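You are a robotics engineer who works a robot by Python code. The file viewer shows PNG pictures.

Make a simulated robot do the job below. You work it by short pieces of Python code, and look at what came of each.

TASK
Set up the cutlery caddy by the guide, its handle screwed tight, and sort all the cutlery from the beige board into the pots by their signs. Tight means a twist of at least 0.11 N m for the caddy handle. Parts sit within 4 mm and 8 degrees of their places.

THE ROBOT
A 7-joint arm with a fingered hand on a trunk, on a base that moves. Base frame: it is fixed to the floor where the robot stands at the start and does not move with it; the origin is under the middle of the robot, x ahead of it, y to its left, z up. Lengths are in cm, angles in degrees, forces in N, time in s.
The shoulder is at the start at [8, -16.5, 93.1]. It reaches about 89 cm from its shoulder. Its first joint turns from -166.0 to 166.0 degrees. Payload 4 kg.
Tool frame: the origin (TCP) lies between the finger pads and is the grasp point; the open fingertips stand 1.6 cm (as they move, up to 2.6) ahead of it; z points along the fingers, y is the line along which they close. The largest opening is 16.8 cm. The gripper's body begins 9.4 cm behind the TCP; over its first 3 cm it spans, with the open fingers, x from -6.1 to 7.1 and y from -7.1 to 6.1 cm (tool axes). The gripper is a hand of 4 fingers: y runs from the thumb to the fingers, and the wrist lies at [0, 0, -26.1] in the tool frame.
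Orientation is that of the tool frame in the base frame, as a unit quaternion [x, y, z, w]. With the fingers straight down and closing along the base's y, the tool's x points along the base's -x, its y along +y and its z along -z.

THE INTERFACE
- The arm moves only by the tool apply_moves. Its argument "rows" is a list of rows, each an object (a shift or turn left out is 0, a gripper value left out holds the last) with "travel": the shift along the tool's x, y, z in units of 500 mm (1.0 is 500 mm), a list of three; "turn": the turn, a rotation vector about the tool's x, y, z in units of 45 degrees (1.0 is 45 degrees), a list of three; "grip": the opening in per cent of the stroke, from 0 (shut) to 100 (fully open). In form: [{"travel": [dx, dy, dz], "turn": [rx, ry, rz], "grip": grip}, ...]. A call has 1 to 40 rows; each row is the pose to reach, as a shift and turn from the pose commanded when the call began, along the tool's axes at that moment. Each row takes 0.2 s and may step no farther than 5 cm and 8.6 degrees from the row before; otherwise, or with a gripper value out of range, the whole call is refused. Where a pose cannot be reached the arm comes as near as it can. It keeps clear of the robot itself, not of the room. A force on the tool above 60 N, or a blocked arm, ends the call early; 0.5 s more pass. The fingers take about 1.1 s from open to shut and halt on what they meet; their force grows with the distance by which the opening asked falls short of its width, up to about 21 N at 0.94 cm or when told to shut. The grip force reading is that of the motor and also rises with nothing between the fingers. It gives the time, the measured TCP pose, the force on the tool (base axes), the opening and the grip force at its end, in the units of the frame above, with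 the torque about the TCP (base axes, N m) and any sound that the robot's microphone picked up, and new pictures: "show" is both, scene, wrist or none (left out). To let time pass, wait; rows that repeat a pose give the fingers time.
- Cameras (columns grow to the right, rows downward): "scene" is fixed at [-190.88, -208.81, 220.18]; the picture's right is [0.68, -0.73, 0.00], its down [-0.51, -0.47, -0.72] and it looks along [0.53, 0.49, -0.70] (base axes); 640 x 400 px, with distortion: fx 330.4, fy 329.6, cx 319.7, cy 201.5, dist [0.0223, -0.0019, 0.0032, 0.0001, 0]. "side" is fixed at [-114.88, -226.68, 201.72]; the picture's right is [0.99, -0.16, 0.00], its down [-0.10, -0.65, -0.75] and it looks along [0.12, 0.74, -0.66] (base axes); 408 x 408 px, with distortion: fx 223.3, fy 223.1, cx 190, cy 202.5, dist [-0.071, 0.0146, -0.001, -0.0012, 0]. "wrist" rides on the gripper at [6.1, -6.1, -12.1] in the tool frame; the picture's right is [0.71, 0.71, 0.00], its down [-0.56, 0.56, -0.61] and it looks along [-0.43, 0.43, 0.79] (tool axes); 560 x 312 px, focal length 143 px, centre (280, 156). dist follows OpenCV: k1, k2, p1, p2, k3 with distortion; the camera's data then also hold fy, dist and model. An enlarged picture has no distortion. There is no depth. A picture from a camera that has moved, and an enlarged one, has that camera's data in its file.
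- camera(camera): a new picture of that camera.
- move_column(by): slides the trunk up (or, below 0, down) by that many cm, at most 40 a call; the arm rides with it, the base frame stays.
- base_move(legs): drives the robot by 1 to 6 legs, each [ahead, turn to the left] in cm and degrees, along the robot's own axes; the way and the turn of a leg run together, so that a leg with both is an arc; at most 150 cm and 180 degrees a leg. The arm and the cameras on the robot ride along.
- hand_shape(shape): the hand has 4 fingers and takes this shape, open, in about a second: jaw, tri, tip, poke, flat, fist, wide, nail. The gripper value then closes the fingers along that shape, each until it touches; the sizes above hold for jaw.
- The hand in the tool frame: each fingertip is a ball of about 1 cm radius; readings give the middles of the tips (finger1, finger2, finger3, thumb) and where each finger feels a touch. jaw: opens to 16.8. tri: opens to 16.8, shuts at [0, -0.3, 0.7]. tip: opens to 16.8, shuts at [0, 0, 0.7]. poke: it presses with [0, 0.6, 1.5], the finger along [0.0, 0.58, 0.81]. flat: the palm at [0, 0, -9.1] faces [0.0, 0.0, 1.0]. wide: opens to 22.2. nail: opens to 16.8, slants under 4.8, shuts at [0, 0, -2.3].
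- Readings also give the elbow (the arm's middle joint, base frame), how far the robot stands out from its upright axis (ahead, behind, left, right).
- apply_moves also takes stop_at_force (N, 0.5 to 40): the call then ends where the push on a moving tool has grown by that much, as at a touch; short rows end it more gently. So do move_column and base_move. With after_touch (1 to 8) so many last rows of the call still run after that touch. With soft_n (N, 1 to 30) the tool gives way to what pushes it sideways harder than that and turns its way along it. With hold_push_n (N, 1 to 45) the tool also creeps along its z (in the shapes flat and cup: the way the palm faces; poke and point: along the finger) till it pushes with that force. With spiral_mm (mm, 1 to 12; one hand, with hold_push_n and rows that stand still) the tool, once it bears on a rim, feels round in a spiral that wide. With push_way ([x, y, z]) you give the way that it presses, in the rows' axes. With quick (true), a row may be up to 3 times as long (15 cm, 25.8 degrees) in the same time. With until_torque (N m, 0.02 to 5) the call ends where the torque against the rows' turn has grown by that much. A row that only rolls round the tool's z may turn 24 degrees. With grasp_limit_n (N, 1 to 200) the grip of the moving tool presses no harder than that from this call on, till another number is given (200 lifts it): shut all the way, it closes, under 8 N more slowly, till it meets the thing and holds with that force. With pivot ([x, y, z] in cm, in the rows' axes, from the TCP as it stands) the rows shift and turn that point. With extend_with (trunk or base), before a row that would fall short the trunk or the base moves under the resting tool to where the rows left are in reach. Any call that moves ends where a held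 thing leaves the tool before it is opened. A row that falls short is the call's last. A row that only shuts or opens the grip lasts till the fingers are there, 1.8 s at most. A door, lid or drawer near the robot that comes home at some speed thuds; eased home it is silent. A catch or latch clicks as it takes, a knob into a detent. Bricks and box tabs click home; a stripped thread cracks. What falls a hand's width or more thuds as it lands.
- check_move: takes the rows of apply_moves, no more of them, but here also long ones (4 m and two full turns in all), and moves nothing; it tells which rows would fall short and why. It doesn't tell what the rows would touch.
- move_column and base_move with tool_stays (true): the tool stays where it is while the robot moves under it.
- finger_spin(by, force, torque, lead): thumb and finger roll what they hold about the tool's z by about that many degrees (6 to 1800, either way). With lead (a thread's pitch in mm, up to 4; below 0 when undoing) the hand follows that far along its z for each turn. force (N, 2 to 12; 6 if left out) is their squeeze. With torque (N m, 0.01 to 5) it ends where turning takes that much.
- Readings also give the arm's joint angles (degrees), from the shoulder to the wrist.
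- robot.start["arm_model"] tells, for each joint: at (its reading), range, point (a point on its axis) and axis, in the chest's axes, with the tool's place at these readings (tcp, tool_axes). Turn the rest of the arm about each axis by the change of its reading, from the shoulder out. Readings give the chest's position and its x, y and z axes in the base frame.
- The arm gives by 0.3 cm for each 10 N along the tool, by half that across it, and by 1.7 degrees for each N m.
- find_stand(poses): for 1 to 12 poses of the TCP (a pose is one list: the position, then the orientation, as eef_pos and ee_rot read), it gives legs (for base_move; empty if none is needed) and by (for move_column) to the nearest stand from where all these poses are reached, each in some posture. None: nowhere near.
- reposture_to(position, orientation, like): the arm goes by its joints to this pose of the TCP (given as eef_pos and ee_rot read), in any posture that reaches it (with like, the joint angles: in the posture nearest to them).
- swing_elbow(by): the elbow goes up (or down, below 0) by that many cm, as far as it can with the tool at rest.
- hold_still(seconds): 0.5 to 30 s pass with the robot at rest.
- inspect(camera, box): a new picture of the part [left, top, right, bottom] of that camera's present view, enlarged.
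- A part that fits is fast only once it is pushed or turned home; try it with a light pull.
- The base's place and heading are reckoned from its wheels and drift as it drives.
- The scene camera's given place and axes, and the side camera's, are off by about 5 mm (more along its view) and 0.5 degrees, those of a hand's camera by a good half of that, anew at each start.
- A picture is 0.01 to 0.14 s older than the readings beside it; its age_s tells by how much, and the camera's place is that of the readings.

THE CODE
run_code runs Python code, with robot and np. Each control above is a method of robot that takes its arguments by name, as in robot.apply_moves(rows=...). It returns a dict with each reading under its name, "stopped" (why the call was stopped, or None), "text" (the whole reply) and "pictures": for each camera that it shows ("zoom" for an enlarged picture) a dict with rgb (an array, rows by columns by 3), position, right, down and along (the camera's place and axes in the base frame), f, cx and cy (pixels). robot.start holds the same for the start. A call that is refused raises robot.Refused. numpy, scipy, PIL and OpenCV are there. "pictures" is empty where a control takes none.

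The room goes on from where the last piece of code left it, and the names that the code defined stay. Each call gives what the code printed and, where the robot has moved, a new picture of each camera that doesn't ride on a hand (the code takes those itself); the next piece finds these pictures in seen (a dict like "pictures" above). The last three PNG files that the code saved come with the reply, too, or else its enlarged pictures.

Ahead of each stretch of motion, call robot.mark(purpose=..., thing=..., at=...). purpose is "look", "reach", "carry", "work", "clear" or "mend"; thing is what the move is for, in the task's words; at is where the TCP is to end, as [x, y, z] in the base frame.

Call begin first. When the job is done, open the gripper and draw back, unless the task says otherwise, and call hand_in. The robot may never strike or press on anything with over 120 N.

Request:
begin()

```text
The code runs in /workdir/runs/start0.
time_s: 0.0
eef_pos: [27.54, -25.36, 104.32]
ee_rot: [0.0, 1.0, 0.001, 0.0]
force: [0.0, 0.2, 0.6]
ft_torque: [0.01, -0.01, 0.01]
width: 16.78
grip_force: 0.1
shape: jaw
fingertips: [[9.28, 0.05, 0.73], [-0.08, 9.24, 0.73], [-9.28, -0.04, 0.66], [0.0, -9.32, 0.67]]
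joint angles: [83.0, -46.6, -21.2, 111.2, -37.2, 90.0, -89.2]
elbow: [2.98, -12.98, 126.68]
trunk travel left (down, up): [-49.5, 9.5]
robot x, y, heading: [-0.03, 0.28, 0.3]
stands out: [38.1, 25.5, 26.7, 35.8]
chest position: [-0.05, -0.06, 100.99]
chest axes: [[1.0, 0.0, 0.0], [0.0, 1.0, 0.0], [0.0, 0.0, 1.0]]
at 0 s; pictures: scene, side
```

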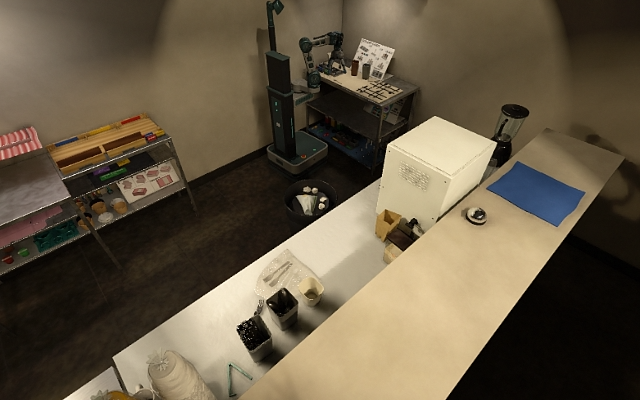

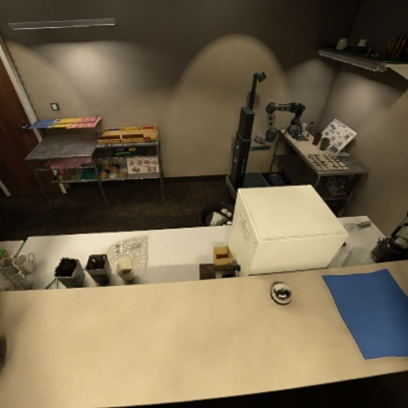

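```python
from PIL import Image
import json
print(robot.start.keys())
print({k:v for k,v in robot.start.items() if k not in('pictures','text')})
def save(p,name,scale=1):
    im=Image.fromarray(np.asarray(p['rgb']).astype(np.uint8))
    if scale!=1: im=im.resize((int(im.width*scale),int(im.height*scale)),Image.LANCZOS)
    im.save(name)
r=robot.inspect(camera='scene',box=[300,25,420,125]); z1=r['pictures']['zoom']; save(z1,'a.png')
print({k:v for k,v in z1.items() if k!='rgb'}, z1['rgb'].shape)
r=robot.inspect(camera='side',box=[280,105,370,185]); z2=r['pictures']['zoom']; save(z2,'b.png')
r=robot.camera(camera='wrist'); w=r['pictures']['wrist']; save(w,'c.png',2)
print({k:v for k,v in w.items() if k!='rgb'})
```

```text
dict_keys(['stopped', 'text', 'time_s', 'eef_pos', 'ee_rot', 'force', 'ft_torque', 'width', 'grip_force', 'shape', 'fingertips', 'joint angles', 'elbow', 'trunk travel left (down, up)', 'robot x, y, heading', 'stands out', 'chest position', 'chest axes', 'pictures', 'arm_model'])
{'stopped': None, 'time_s': 0.0, 'eef_pos': [27.54, -25.36, 104.32], 'ee_rot': [0.0, 1.0, 0.001, 0.0], 'force': [0.0, 0.2, 0.6], 'ft_torque': [0.01, -0.01, 0.01], 'width': 16.78, 'grip_force': 0.1, 'shape': 'jaw', 'fingertips': [[9.28, 0.05, 0.73], [-0.08, 9.24, 0.73], [-9.28, -0.04, 0.66], [0.0, -9.32, 0.67]], 'joint angles': [83.0, -46.6, -21.2, 111.2, -37.2, 90.0, -89.2], 'elbow': [2.98, -12.98, 126.68], 'trunk travel left (down, up)': [-49.5, 9.5], 'robot x, y, heading': [-0.03, 0.28, 0.3], 'stands out': [38.1, 25.5, 26.7, 35.8], 'chest position': [-0.05, -0.06, 100.99], 'chest axes': [[1.0, 0.0, 0.0], [0.0, 1.0, 0.0], [0.0, 0.0, 1.0]], 'arm_model': {'at': [83.02, -46.57, -21.17, 111.17, -37.2, 90.0, -89.25], 'range': [[-164.0, 164.0], [-135.0, 135.0], [-84.0, 118.0], [2.0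, 147.0], [-84.0, 84.0], [-115.0, 115.0], [-172.0, 172.0]], 'point': [[6.0, 0.0, -15.97], [8.02, -16.47, -7.97], [8.02, -16.47, 0.01], [3.1, -12.83, 25.76], [20.11, -25.4, 29.36], [27.6, -25.31, 29.36], [27.6, -25.31, 22.36]], 'axis': [[0.0, 0.0, -1.0], [0.0, 0.0, -1.0], [0.5942, 0.8043, -0.0001], [0.5942, 0.8043, -0.0001], [-0.0001, 0.0, -1.0], [-0.0131, 0.9999, 0.0], [0.0, 0.0, -1.0]], 'slides': [False, False, False, False, False, False, False], 'tcp': [27.6, -25.31, 3.28], 'tool_axes': [[-1.0, 0.0001, 0.0], [0.0001, 1.0, 0.0], [0.0, 0.0, -1.0]]}}
{'position': array([-190.88, -208.81,  220.18]), 'right': array([ 0.6801, -0.7331,  0.    ]), 'down': array([-0.5112, -0.4743, -0.7167]), 'along': array([ 0.5254,  0.4875, -0.6973]), 'f': 1310.3, 'cx': 160.4, 'cy': 700.8, 'age_s': 0.11} (397, 640, 3)
{'position': array([ 21.42, -31.41, 116.4 ]), 'right': array([-0.7063,  0.708 ,  0.    ]), 'down': array([0.5583, 0.557 , 0.6149]), 'along': array([ 0.4352,  0.4342, -0.7887]), 'f': 142.9, 'cx': 280.0, 'cy': 156.0, 'age_s': 0.112}
at 0 s; pictures: a.png, b.png, c.png
```

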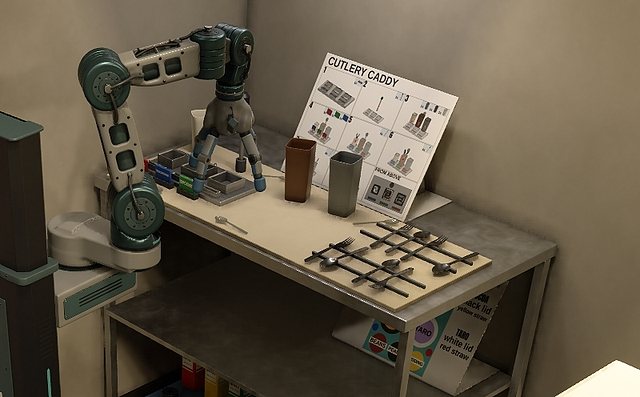

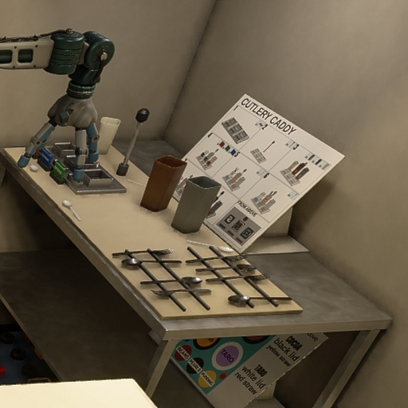

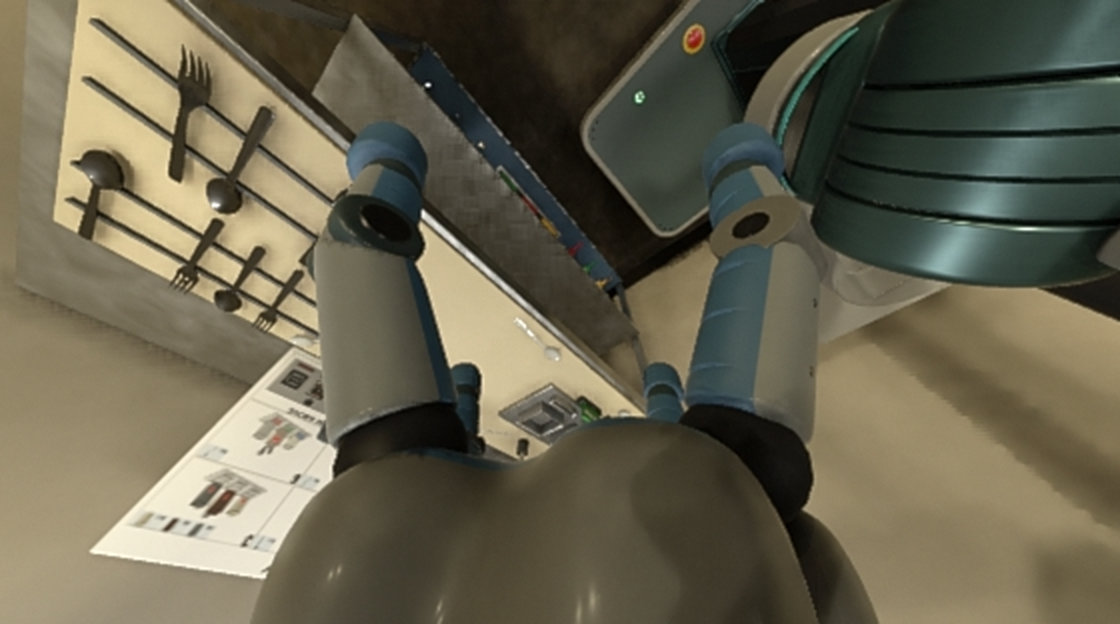

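```python
def zoom(cam,box,name=None,scale=1):
    r=robot.inspect(camera=cam,box=box); z=r['pictures']['zoom']
    if name: save(z,name,scale)
    return z
zg=zoom('scene',[345,35,405,85],'a.png',2.5); print(zg['f'],zg['rgb'].shape)
zg2=zoom('side',[315,115,365,165],'b.png',2.5); print(zg2['f'],zg2['rgb'].shape)
zb=zoom('scene',[305,45,365,90],'c.png',2.5)
```

```text
2620.7 (397, 640, 3)
1616.9 (408, 408, 3)
at 0 s; pictures: a.png, b.png, c.png
```

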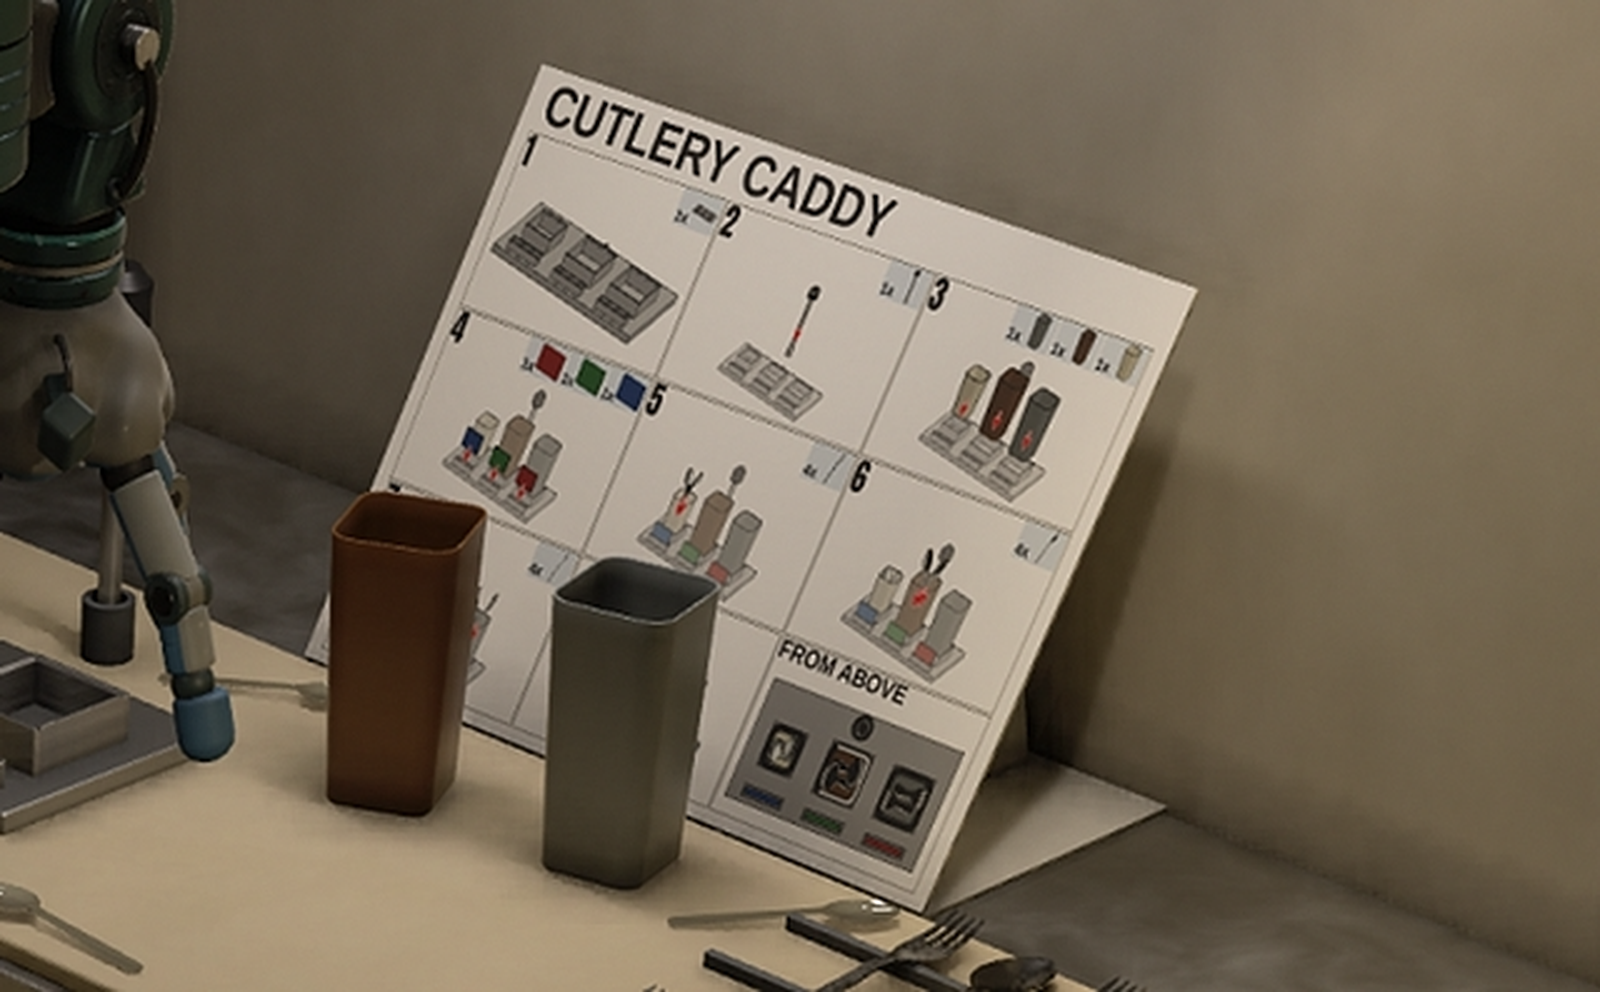

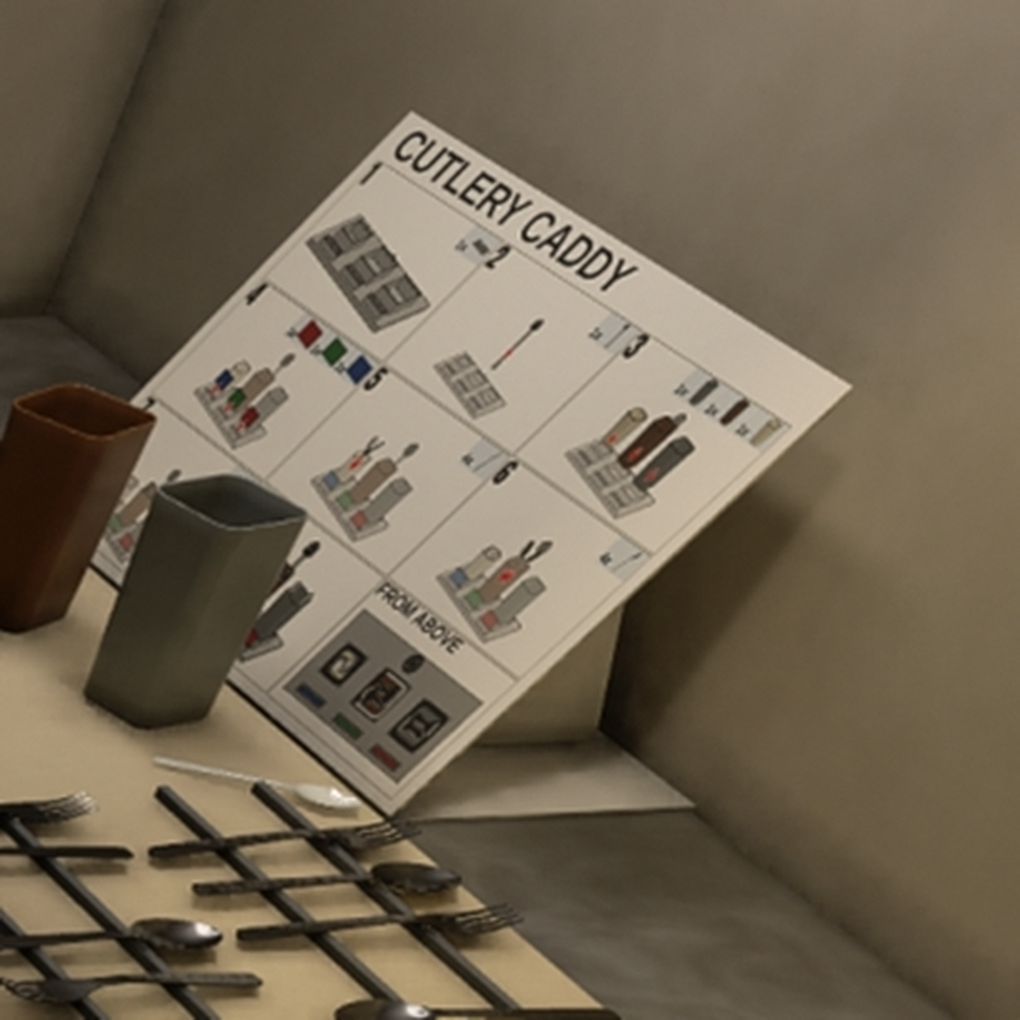

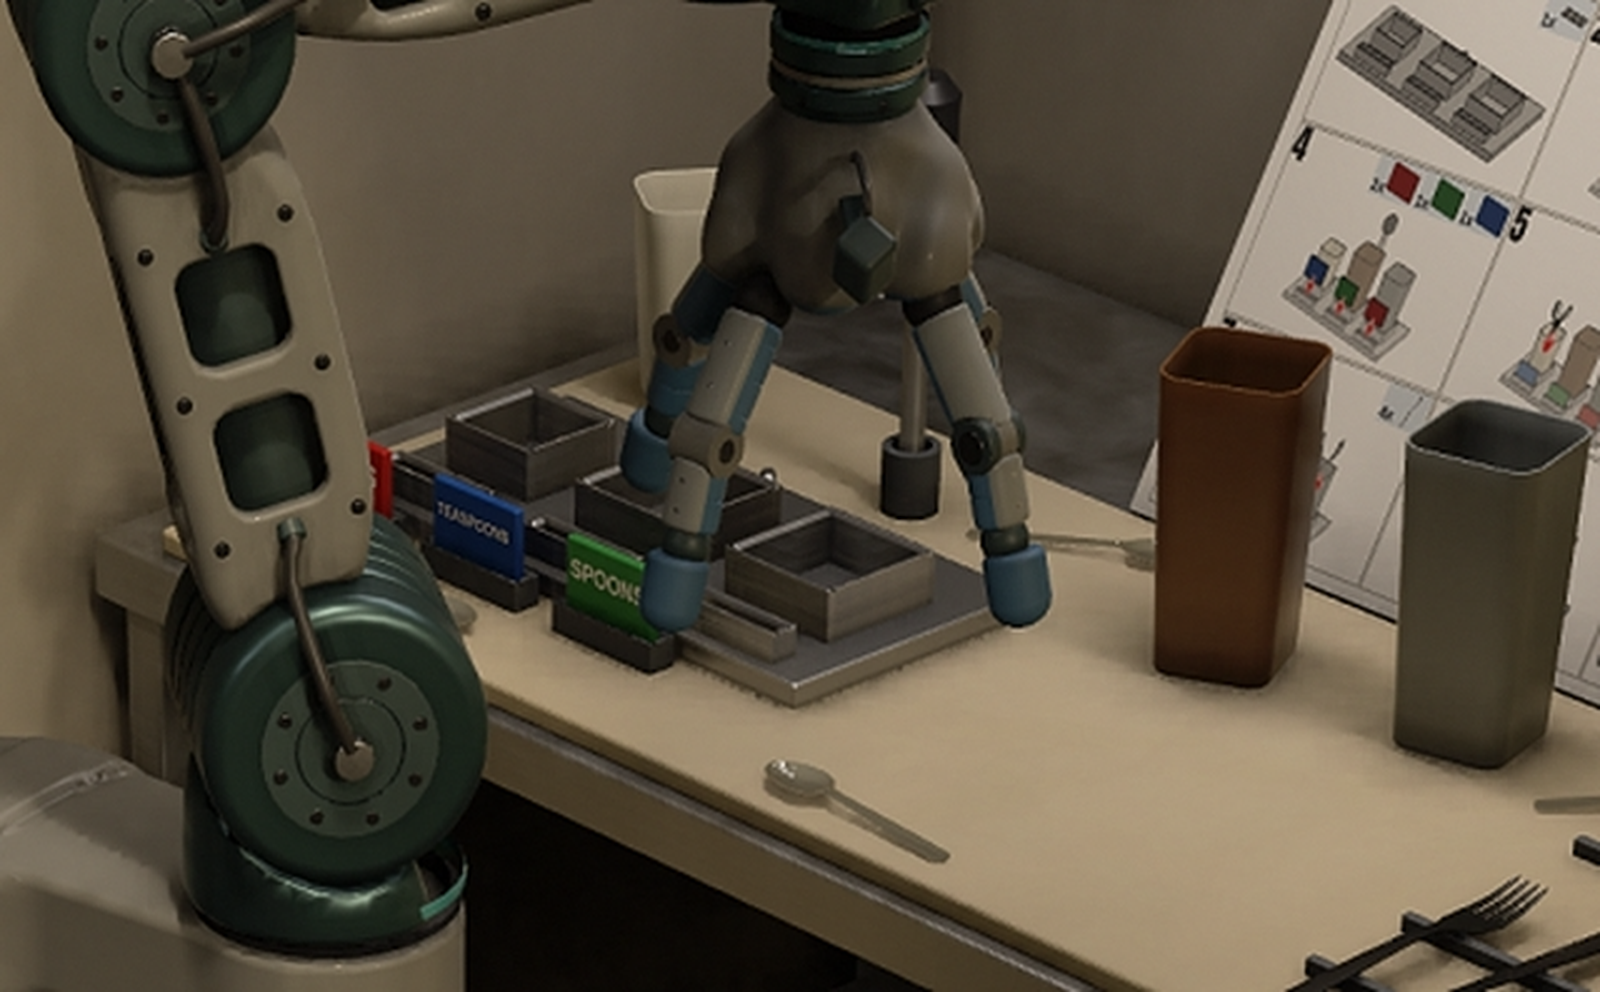

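```python
zc=zoom('scene',[350,70,410,110],'a.png',2.5)
zs=zoom('side',[282,118,322,158],'b.png',3); print(zs['f'])
zs2=zoom('side',[300,140,350,180],'c.png',3)
```

```text
2104.1
at 0 s; pictures: a.png, b.png, c.png
```

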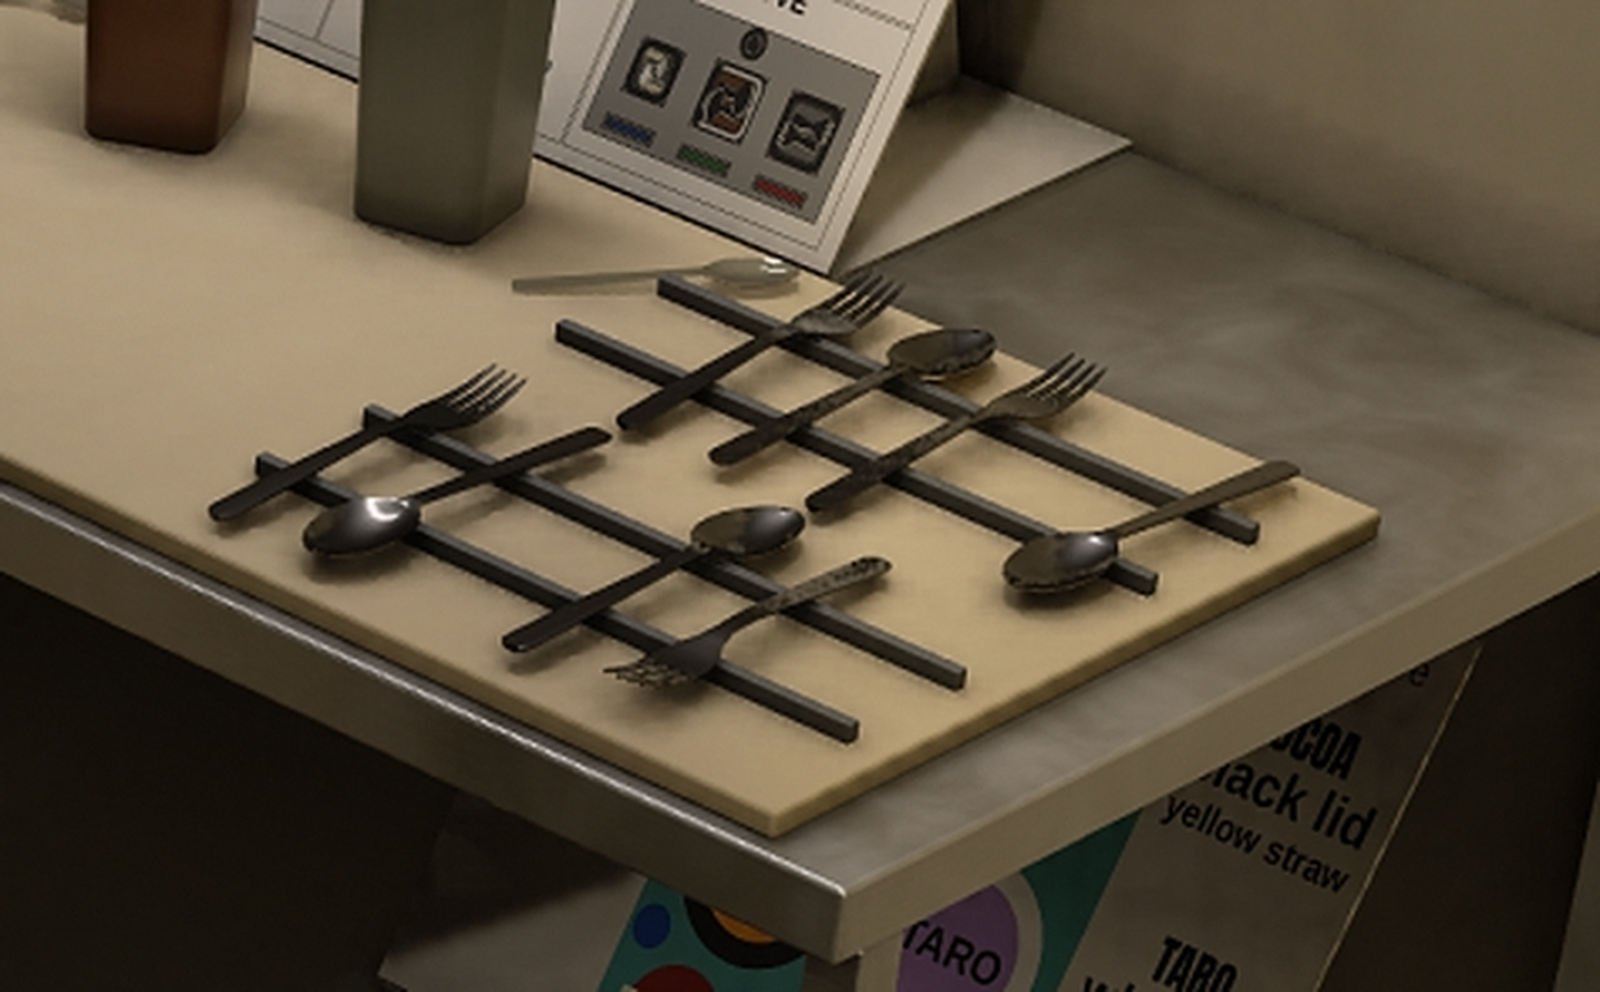

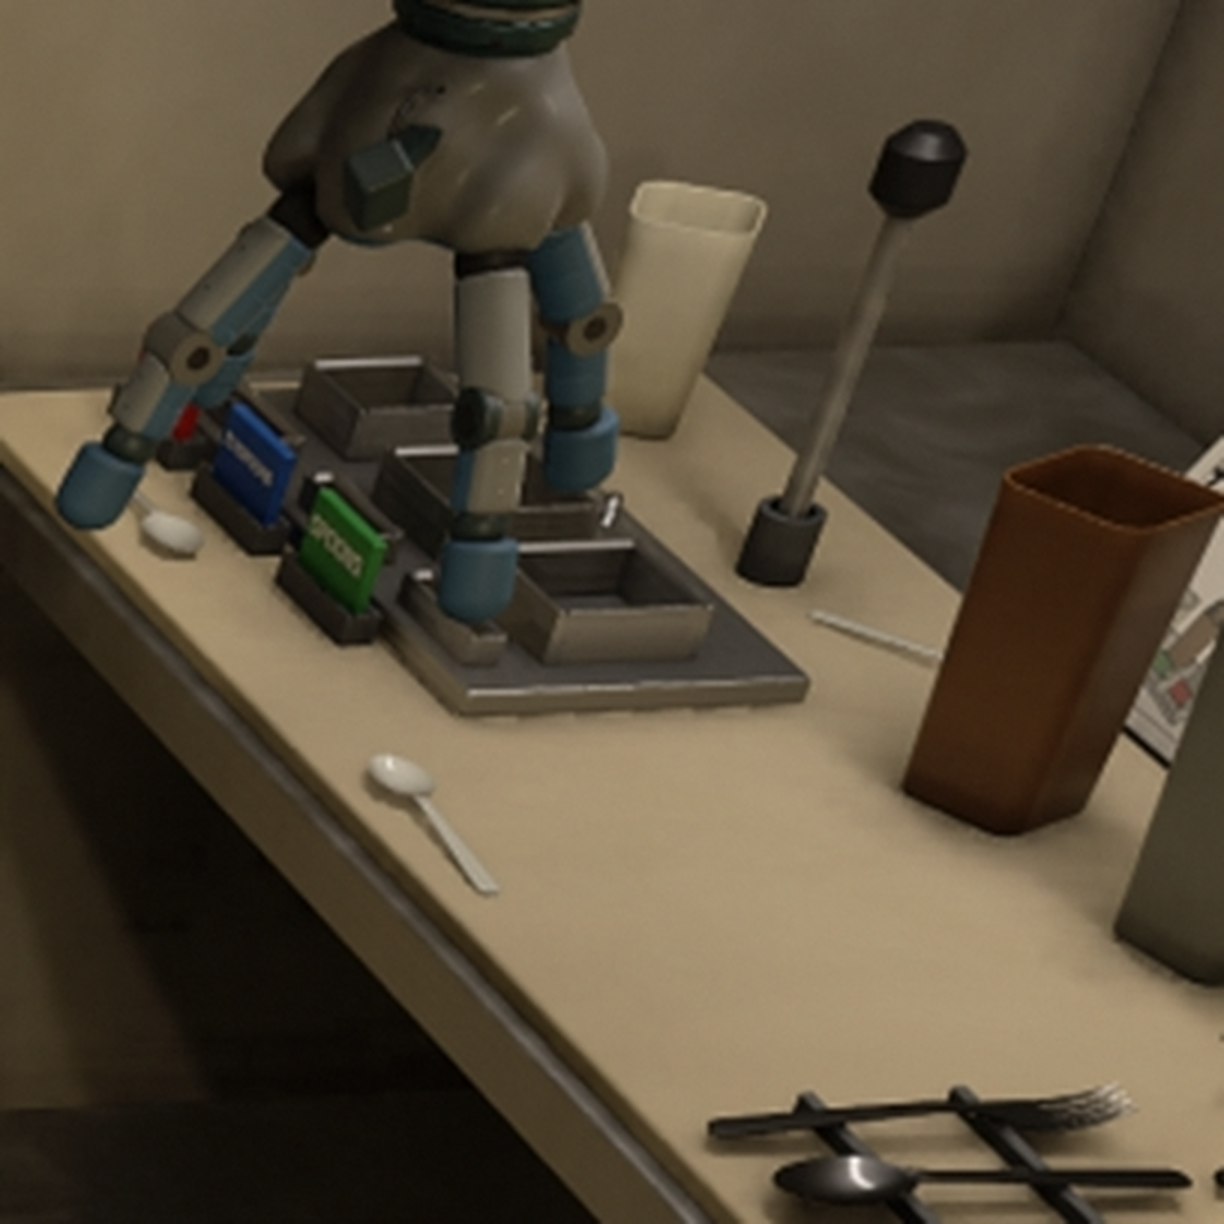

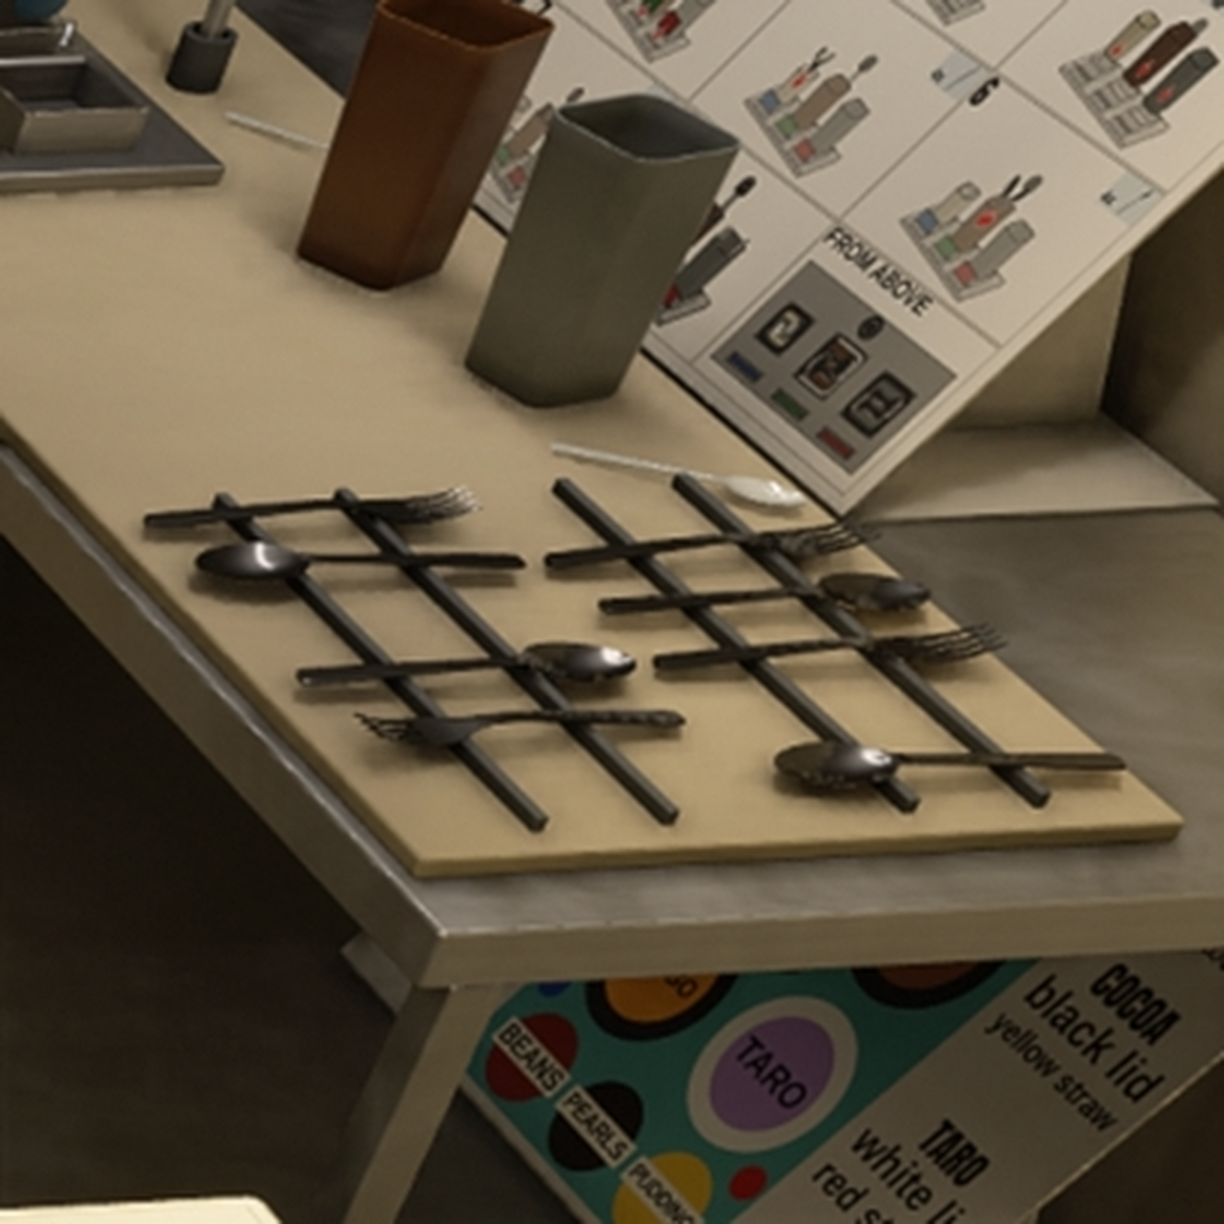

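```python
import cv2, pickle, os
from PIL import ImageDraw
from scipy.spatial.transform import Rotation as Rot
from scipy.optimize import least_squares
np.set_printoptions(precision=2,suppress=True,linewidth=160)
def camR(p): 
    R=np.array([p['right'],p['down'],p['along']],float); u,s,vt=np.linalg.svd(R); return u@vt
def proj(p,X):
    X=np.atleast_2d(X).astype(float); c=(X-np.array(p['position']))@camR(p).T
    return np.c_[p['f']*c[:,0]/c[:,2]+p['cx'],p['f']*c[:,1]/c[:,2]+p['cy']]
def ray(p,uv):
    d=camR(p).T@np.array([(uv[0]-p['cx'])/p['f'],(uv[1]-p['cy'])/p['f'],1.0]); return np.array(p['position'],float),d/np.linalg.norm(d)
def onz(p,uv,z):
    o,d=ray(p,uv); return o+d*(z-o[2])/d[2]
def tri(obs):
    A=np.zeros((3,3));b=np.zeros(3);rs=[]
    for p,uv in obs:
        o,d=ray(p,uv);M=np.eye(3)-np.outer(d,d);A+=M;b+=M@o;rs.append((o,M))
    X=np.linalg.solve(A,b); return X,np.array([np.linalg.norm(M@(X-o)) for o,M in rs])
def U(uv,s): return (np.array(uv,float)+0.5)/s-0.5
S0=robot.start
R0=Rot.from_quat(S0['ee_rot']).as_matrix(); tips0=np.array(S0['eef_pos'])+np.array(S0['fingertips'])@R0.T
print(tips0)
print(proj(zs,tips0)*3); print(proj(zb,tips0)*2.5)
def draw(p,pts,name,scale=2,lines=None,r=4,crop=None):
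    im=Image.fromarray(np.asarray(p['rgb']).astype(np.uint8)); im=im.resize((int(im.width*scale),int(im.height*scale)),Image.LANCZOS)
    d=ImageDraw.Draw(im)
    if pts is not None and len(pts):
        for i,(u,v) in enumerate((proj(p,pts)+0.5)*scale-0.5):
            d.ellipse([u-r,v-r,u+r,v+r],outline=(255,0,255)); d.text((u+r+1,v),str(i),fill=(255,255,0))
    for L in (lines or []):
        q=(proj(p,L)+0.5)*scale-0.5; d.line([tuple(a) for a in q],fill=(0,255,255),width=1)
    if crop: im=im.crop(crop)
    im.save(name)
draw(zs,tips0,'a.png',3); draw(zb,tips0,'b.png',2.5)
print(S0['text'][:1500])
print({k:v for k,v in S0['pictures']['scene'].items() if k!='rgb'})
```

```text
[[ 18.26 -25.31 103.59]
 [ 27.62 -16.12 103.61]
 [ 36.82 -25.4  103.66]
 [ 27.54 -34.68 103.63]]
[[ 95.41 539.24]
 [211.06 419.4 ]
 [569.66 504.59]
 [467.   631.77]]
[[ 663.11  591.75]
 [ 647.29  454.36]
 [ 975.11  448.7 ]
 [1004.97  586.05]]
time_s: 0.0
eef_pos: [27.54, -25.36, 104.32]
ee_rot: [0.0, 1.0, 0.001, 0.0]
force: [0.0, 0.2, 0.6]
ft_torque: [0.01, -0.01, 0.01]
width: 16.78
grip_force: 0.1
shape: jaw
fingertips: [[9.28, 0.05, 0.73], [-0.08, 9.24, 0.73], [-9.28, -0.04, 0.66], [0.0, -9.32, 0.67]]
joint angles: [83.0, -46.6, -21.2, 111.2, -37.2, 90.0, -89.2]
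elbow: [2.98, -12.98, 126.68]
trunk travel left (down, up): [-49.5, 9.5]
robot x, y, heading: [-0.03, 0.28, 0.3]
stands out: [38.1, 25.5, 26.7, 35.8]
chest position: [-0.05, -0.06, 100.99]
chest axes: [[1.0, 0.0, 0.0], [0.0, 1.0, 0.0], [0.0, 0.0, 1.0]]
{'position': array([-190.88, -208.81,  220.18]), 'right': array([ 0.68, -0.73,  0.  ]), 'down': array([-0.51, -0.47, -0.72]), 'along': array([ 0.53,  0.49, -0.7 ]), 'f': 330.4, 'cx': 319.7, 'cy': 201.5, 'fy': 329.6, 'dist': array([ 0.02, -0.  ,  0.  ,  0.  ,  0.  ]), 'model': 'radial', 'age_s': 0.11}
at 0 s; pictures: a.png, b.png
```

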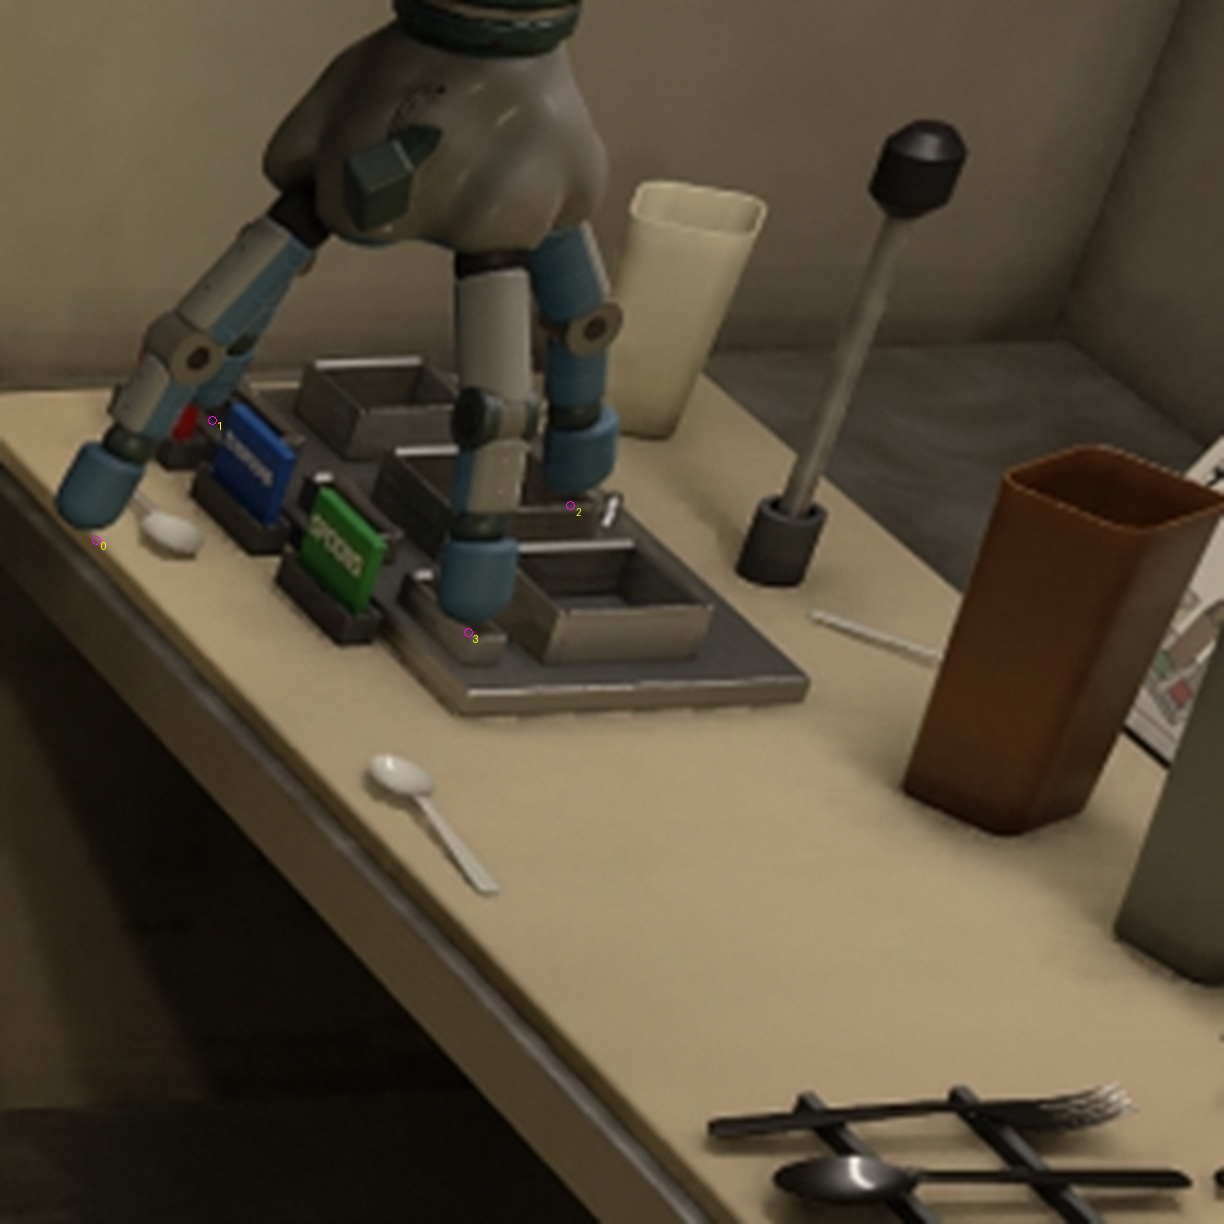

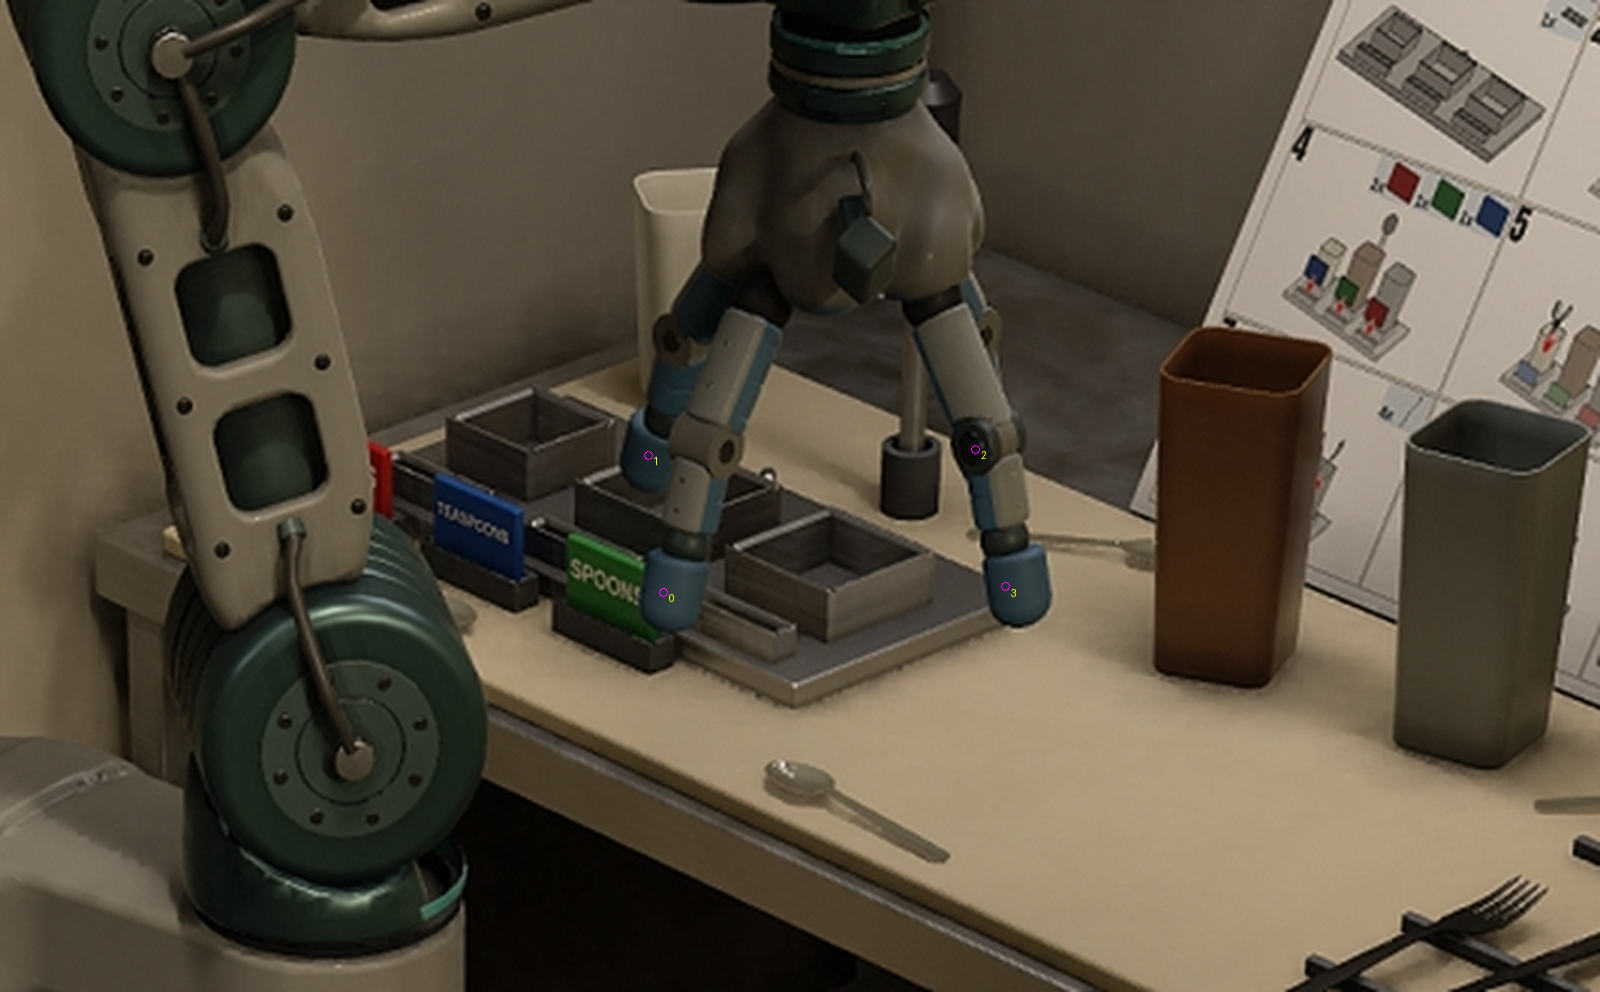

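```python
CORR={}
def fitrot(p,X,uv):
    def res(w):
        q=dict(p); R=camR(p)@Rot.from_rotvec(w).as_matrix().T; q['right'],q['down'],q['along']=R
        return np.r_[(proj(q,X)-uv).ravel(), w*100]
    return least_squares(res,np.zeros(3)).x
CORR['scene']=fitrot(zb,tips0[[0,1,3]],U([(672,601),(650,461),(1018,595)],2.5))
CORR['side']=fitrot(zs,tips0[[0,2,3]],U([(91,497),(579,457),(476,585)],3))
print({k:np.degrees(v) for k,v in CORR.items()})
def fix(p,cam):
    q=dict(p); R=camR(p)@Rot.from_rotvec(CORR[cam]).as_matrix().T; q['right'],q['down'],q['along']=R; return q
Zb,Zs,Zc,Zs2,Zg,Zg2=fix(zb,'scene'),fix(zs,'side'),fix(zc,'scene'),fix(zs2,'side'),fix(zg,'scene'),fix(zg2,'side')
def T(name,*obs):
    X,e=tri([(p,U(uv,s)) for p,uv,s in obs]); print(name,X,e); return X
T('board near right',(Zc,(775,812),2.5),(Zs2,(418,860),3))
T('board far right',(Zc,(1379,517),2.5),(Zs2,(1182,820),3))
T('base near right top',(Zb,(795,686),2.5),(Zs,(468,692),3))
T('socket3 near right top',(Zb,(830,594),2.5),(Zs,(560,614),3))
T('socket3 far right top',(Zb,(932,554),2.5),(Zs,(712,605),3))
T('socket1 near right top',(Zb,(528,455),2.5),(Zs,(360,410),3))
T('socket1 far left top',(Zb,(540,390),2.5),(Zs,(420,360),3))
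T('holder top',(Zb,(910,444),2.5),(Zs,(793,508),3))
T('stud',(Zb,(768,472),2.5),(Zs,(613,499),3))
T('knob top',(Zb,(925,76),2.5),(Zs,(930,135),3))
T('brown top',(Zb,(1246,358),2.5),(Zs,(1115,488),3))
T('grey top',(Zb,(1499,437),2.5),(Zs2,(645,128),3))
T('cream top',(Zb,(690,190),2.5),(Zs,(698,207),3))
T('blue top left',(Zb,(437,475),2.5),(Zs,(238,404),3))
T('blue top right',(Zb,(521,508),2.5),(Zs,(292,455),3))
T('green top left',(Zb,(571,534),2.5),(Zs,(325,489),3))
T('tsp1 end',(Zb,(942,856),2.5),(Zs,(487,889),3))
T('tsp1 bowl',(Zb,(798,780),2.5),(Zs,(399,776),3))
T('tsp4 end',(Zc,(514,287),2.5),(Zs2,(553,448),3))
T('guide top left',(Zg,(542,66),2.5),(Zg2,(412,112),2.5))
T('guide top right',(Zg,(1197,289),2.5),(Zg2,(852,386),2.5))
T('guide bottom right',(Zg,(923,908),2.5),(Zg2,(392,815),2.5))
T('rail1 end',(Zc,(855,724),2.5),(Zs2,(540,817),3))
T('rail4 end',(Zc,(1254,525),2.5),(Zs2,(1042,791),3))
T('rail1 start',(Zc,(260,456),2.5),(Zs2,(221,495),3))
```

```text
{'scene': array([ 0.15,  0.06, -0.  ]), 'side': array([-0.05,  0.52, -0.25])}
board near right [ 39.97 -64.67  80.9 ] [0.14 0.14]
board far right [ 75.29 -67.13  80.36] [0.02 0.02]
base near right top [53.11 -2.15 82.29] [0.1 0.1]
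socket3 near right top [57.6  -0.24 84.51] [0.1 0.1]
socket3 far right top [64.33 -0.54 84.42] [0.03 0.03]
socket1 near right top [59.75 20.09 84.64] [0.07 0.07]
socket1 far left top [64.47 23.66 85.2 ] [0.18 0.18]
holder top [74.27  9.18 83.75] [0.13 0.13]
stud [67.89 12.4  83.36] [0.22 0.22]
knob top [ 74.36   9.23 100.12] [0.24 0.24]
brown top [ 70.8  -12.6   94.36] [0.14 0.14]
grey top [ 71.52 -25.93  94.33] [0.08 0.08]
cream top [77.34 25.81 90.35] [0.14 0.14]
blue top left [53.97 20.46 85.26] [0.13 0.13]
blue top right [53.31 14.62 85.5 ] [0.17 0.17]
green top left [53.1  11.37 85.34] [0.12 0.12]
tsp1 end [ 45.94 -16.82  81.36] [0.12 0.12]
tsp1 bowl [47.34 -7.37 81.49] [0.06 0.06]
tsp4 end [ 68.76 -31.69  80.52] [0.11 0.11]
guide top left [ 97.68   1.23 105.96] [0.06 0.06]
guide top right [ 93.96 -40.74 106.03] [0.01 0.01]
guide bottom right [ 79.22 -39.36  80.1 ] [0.13 0.13]
rail1 end [ 46.09 -63.66  81.69] [0.06 0.06]
rail4 end [ 69.31 -65.31  81.48] [0.06 0.06]
rail1 start [ 48.92 -34.56  81.41] [0.1 0.1]
at 0 s; pictures: none, as the robot has not moved
```

```python
g1=zoom('wrist',[40,170,170,295],'a.png',3); print(g1['f'],g1['rgb'].shape)
g2=zoom('wrist',[115,172,170,232],'b.png',3)
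g3=zoom('scene',[366,52,394,80],'c.png',3)
```

```text
356.8 (312, 560, 3)
at 0 s; pictures: a.png, b.png, c.png
```

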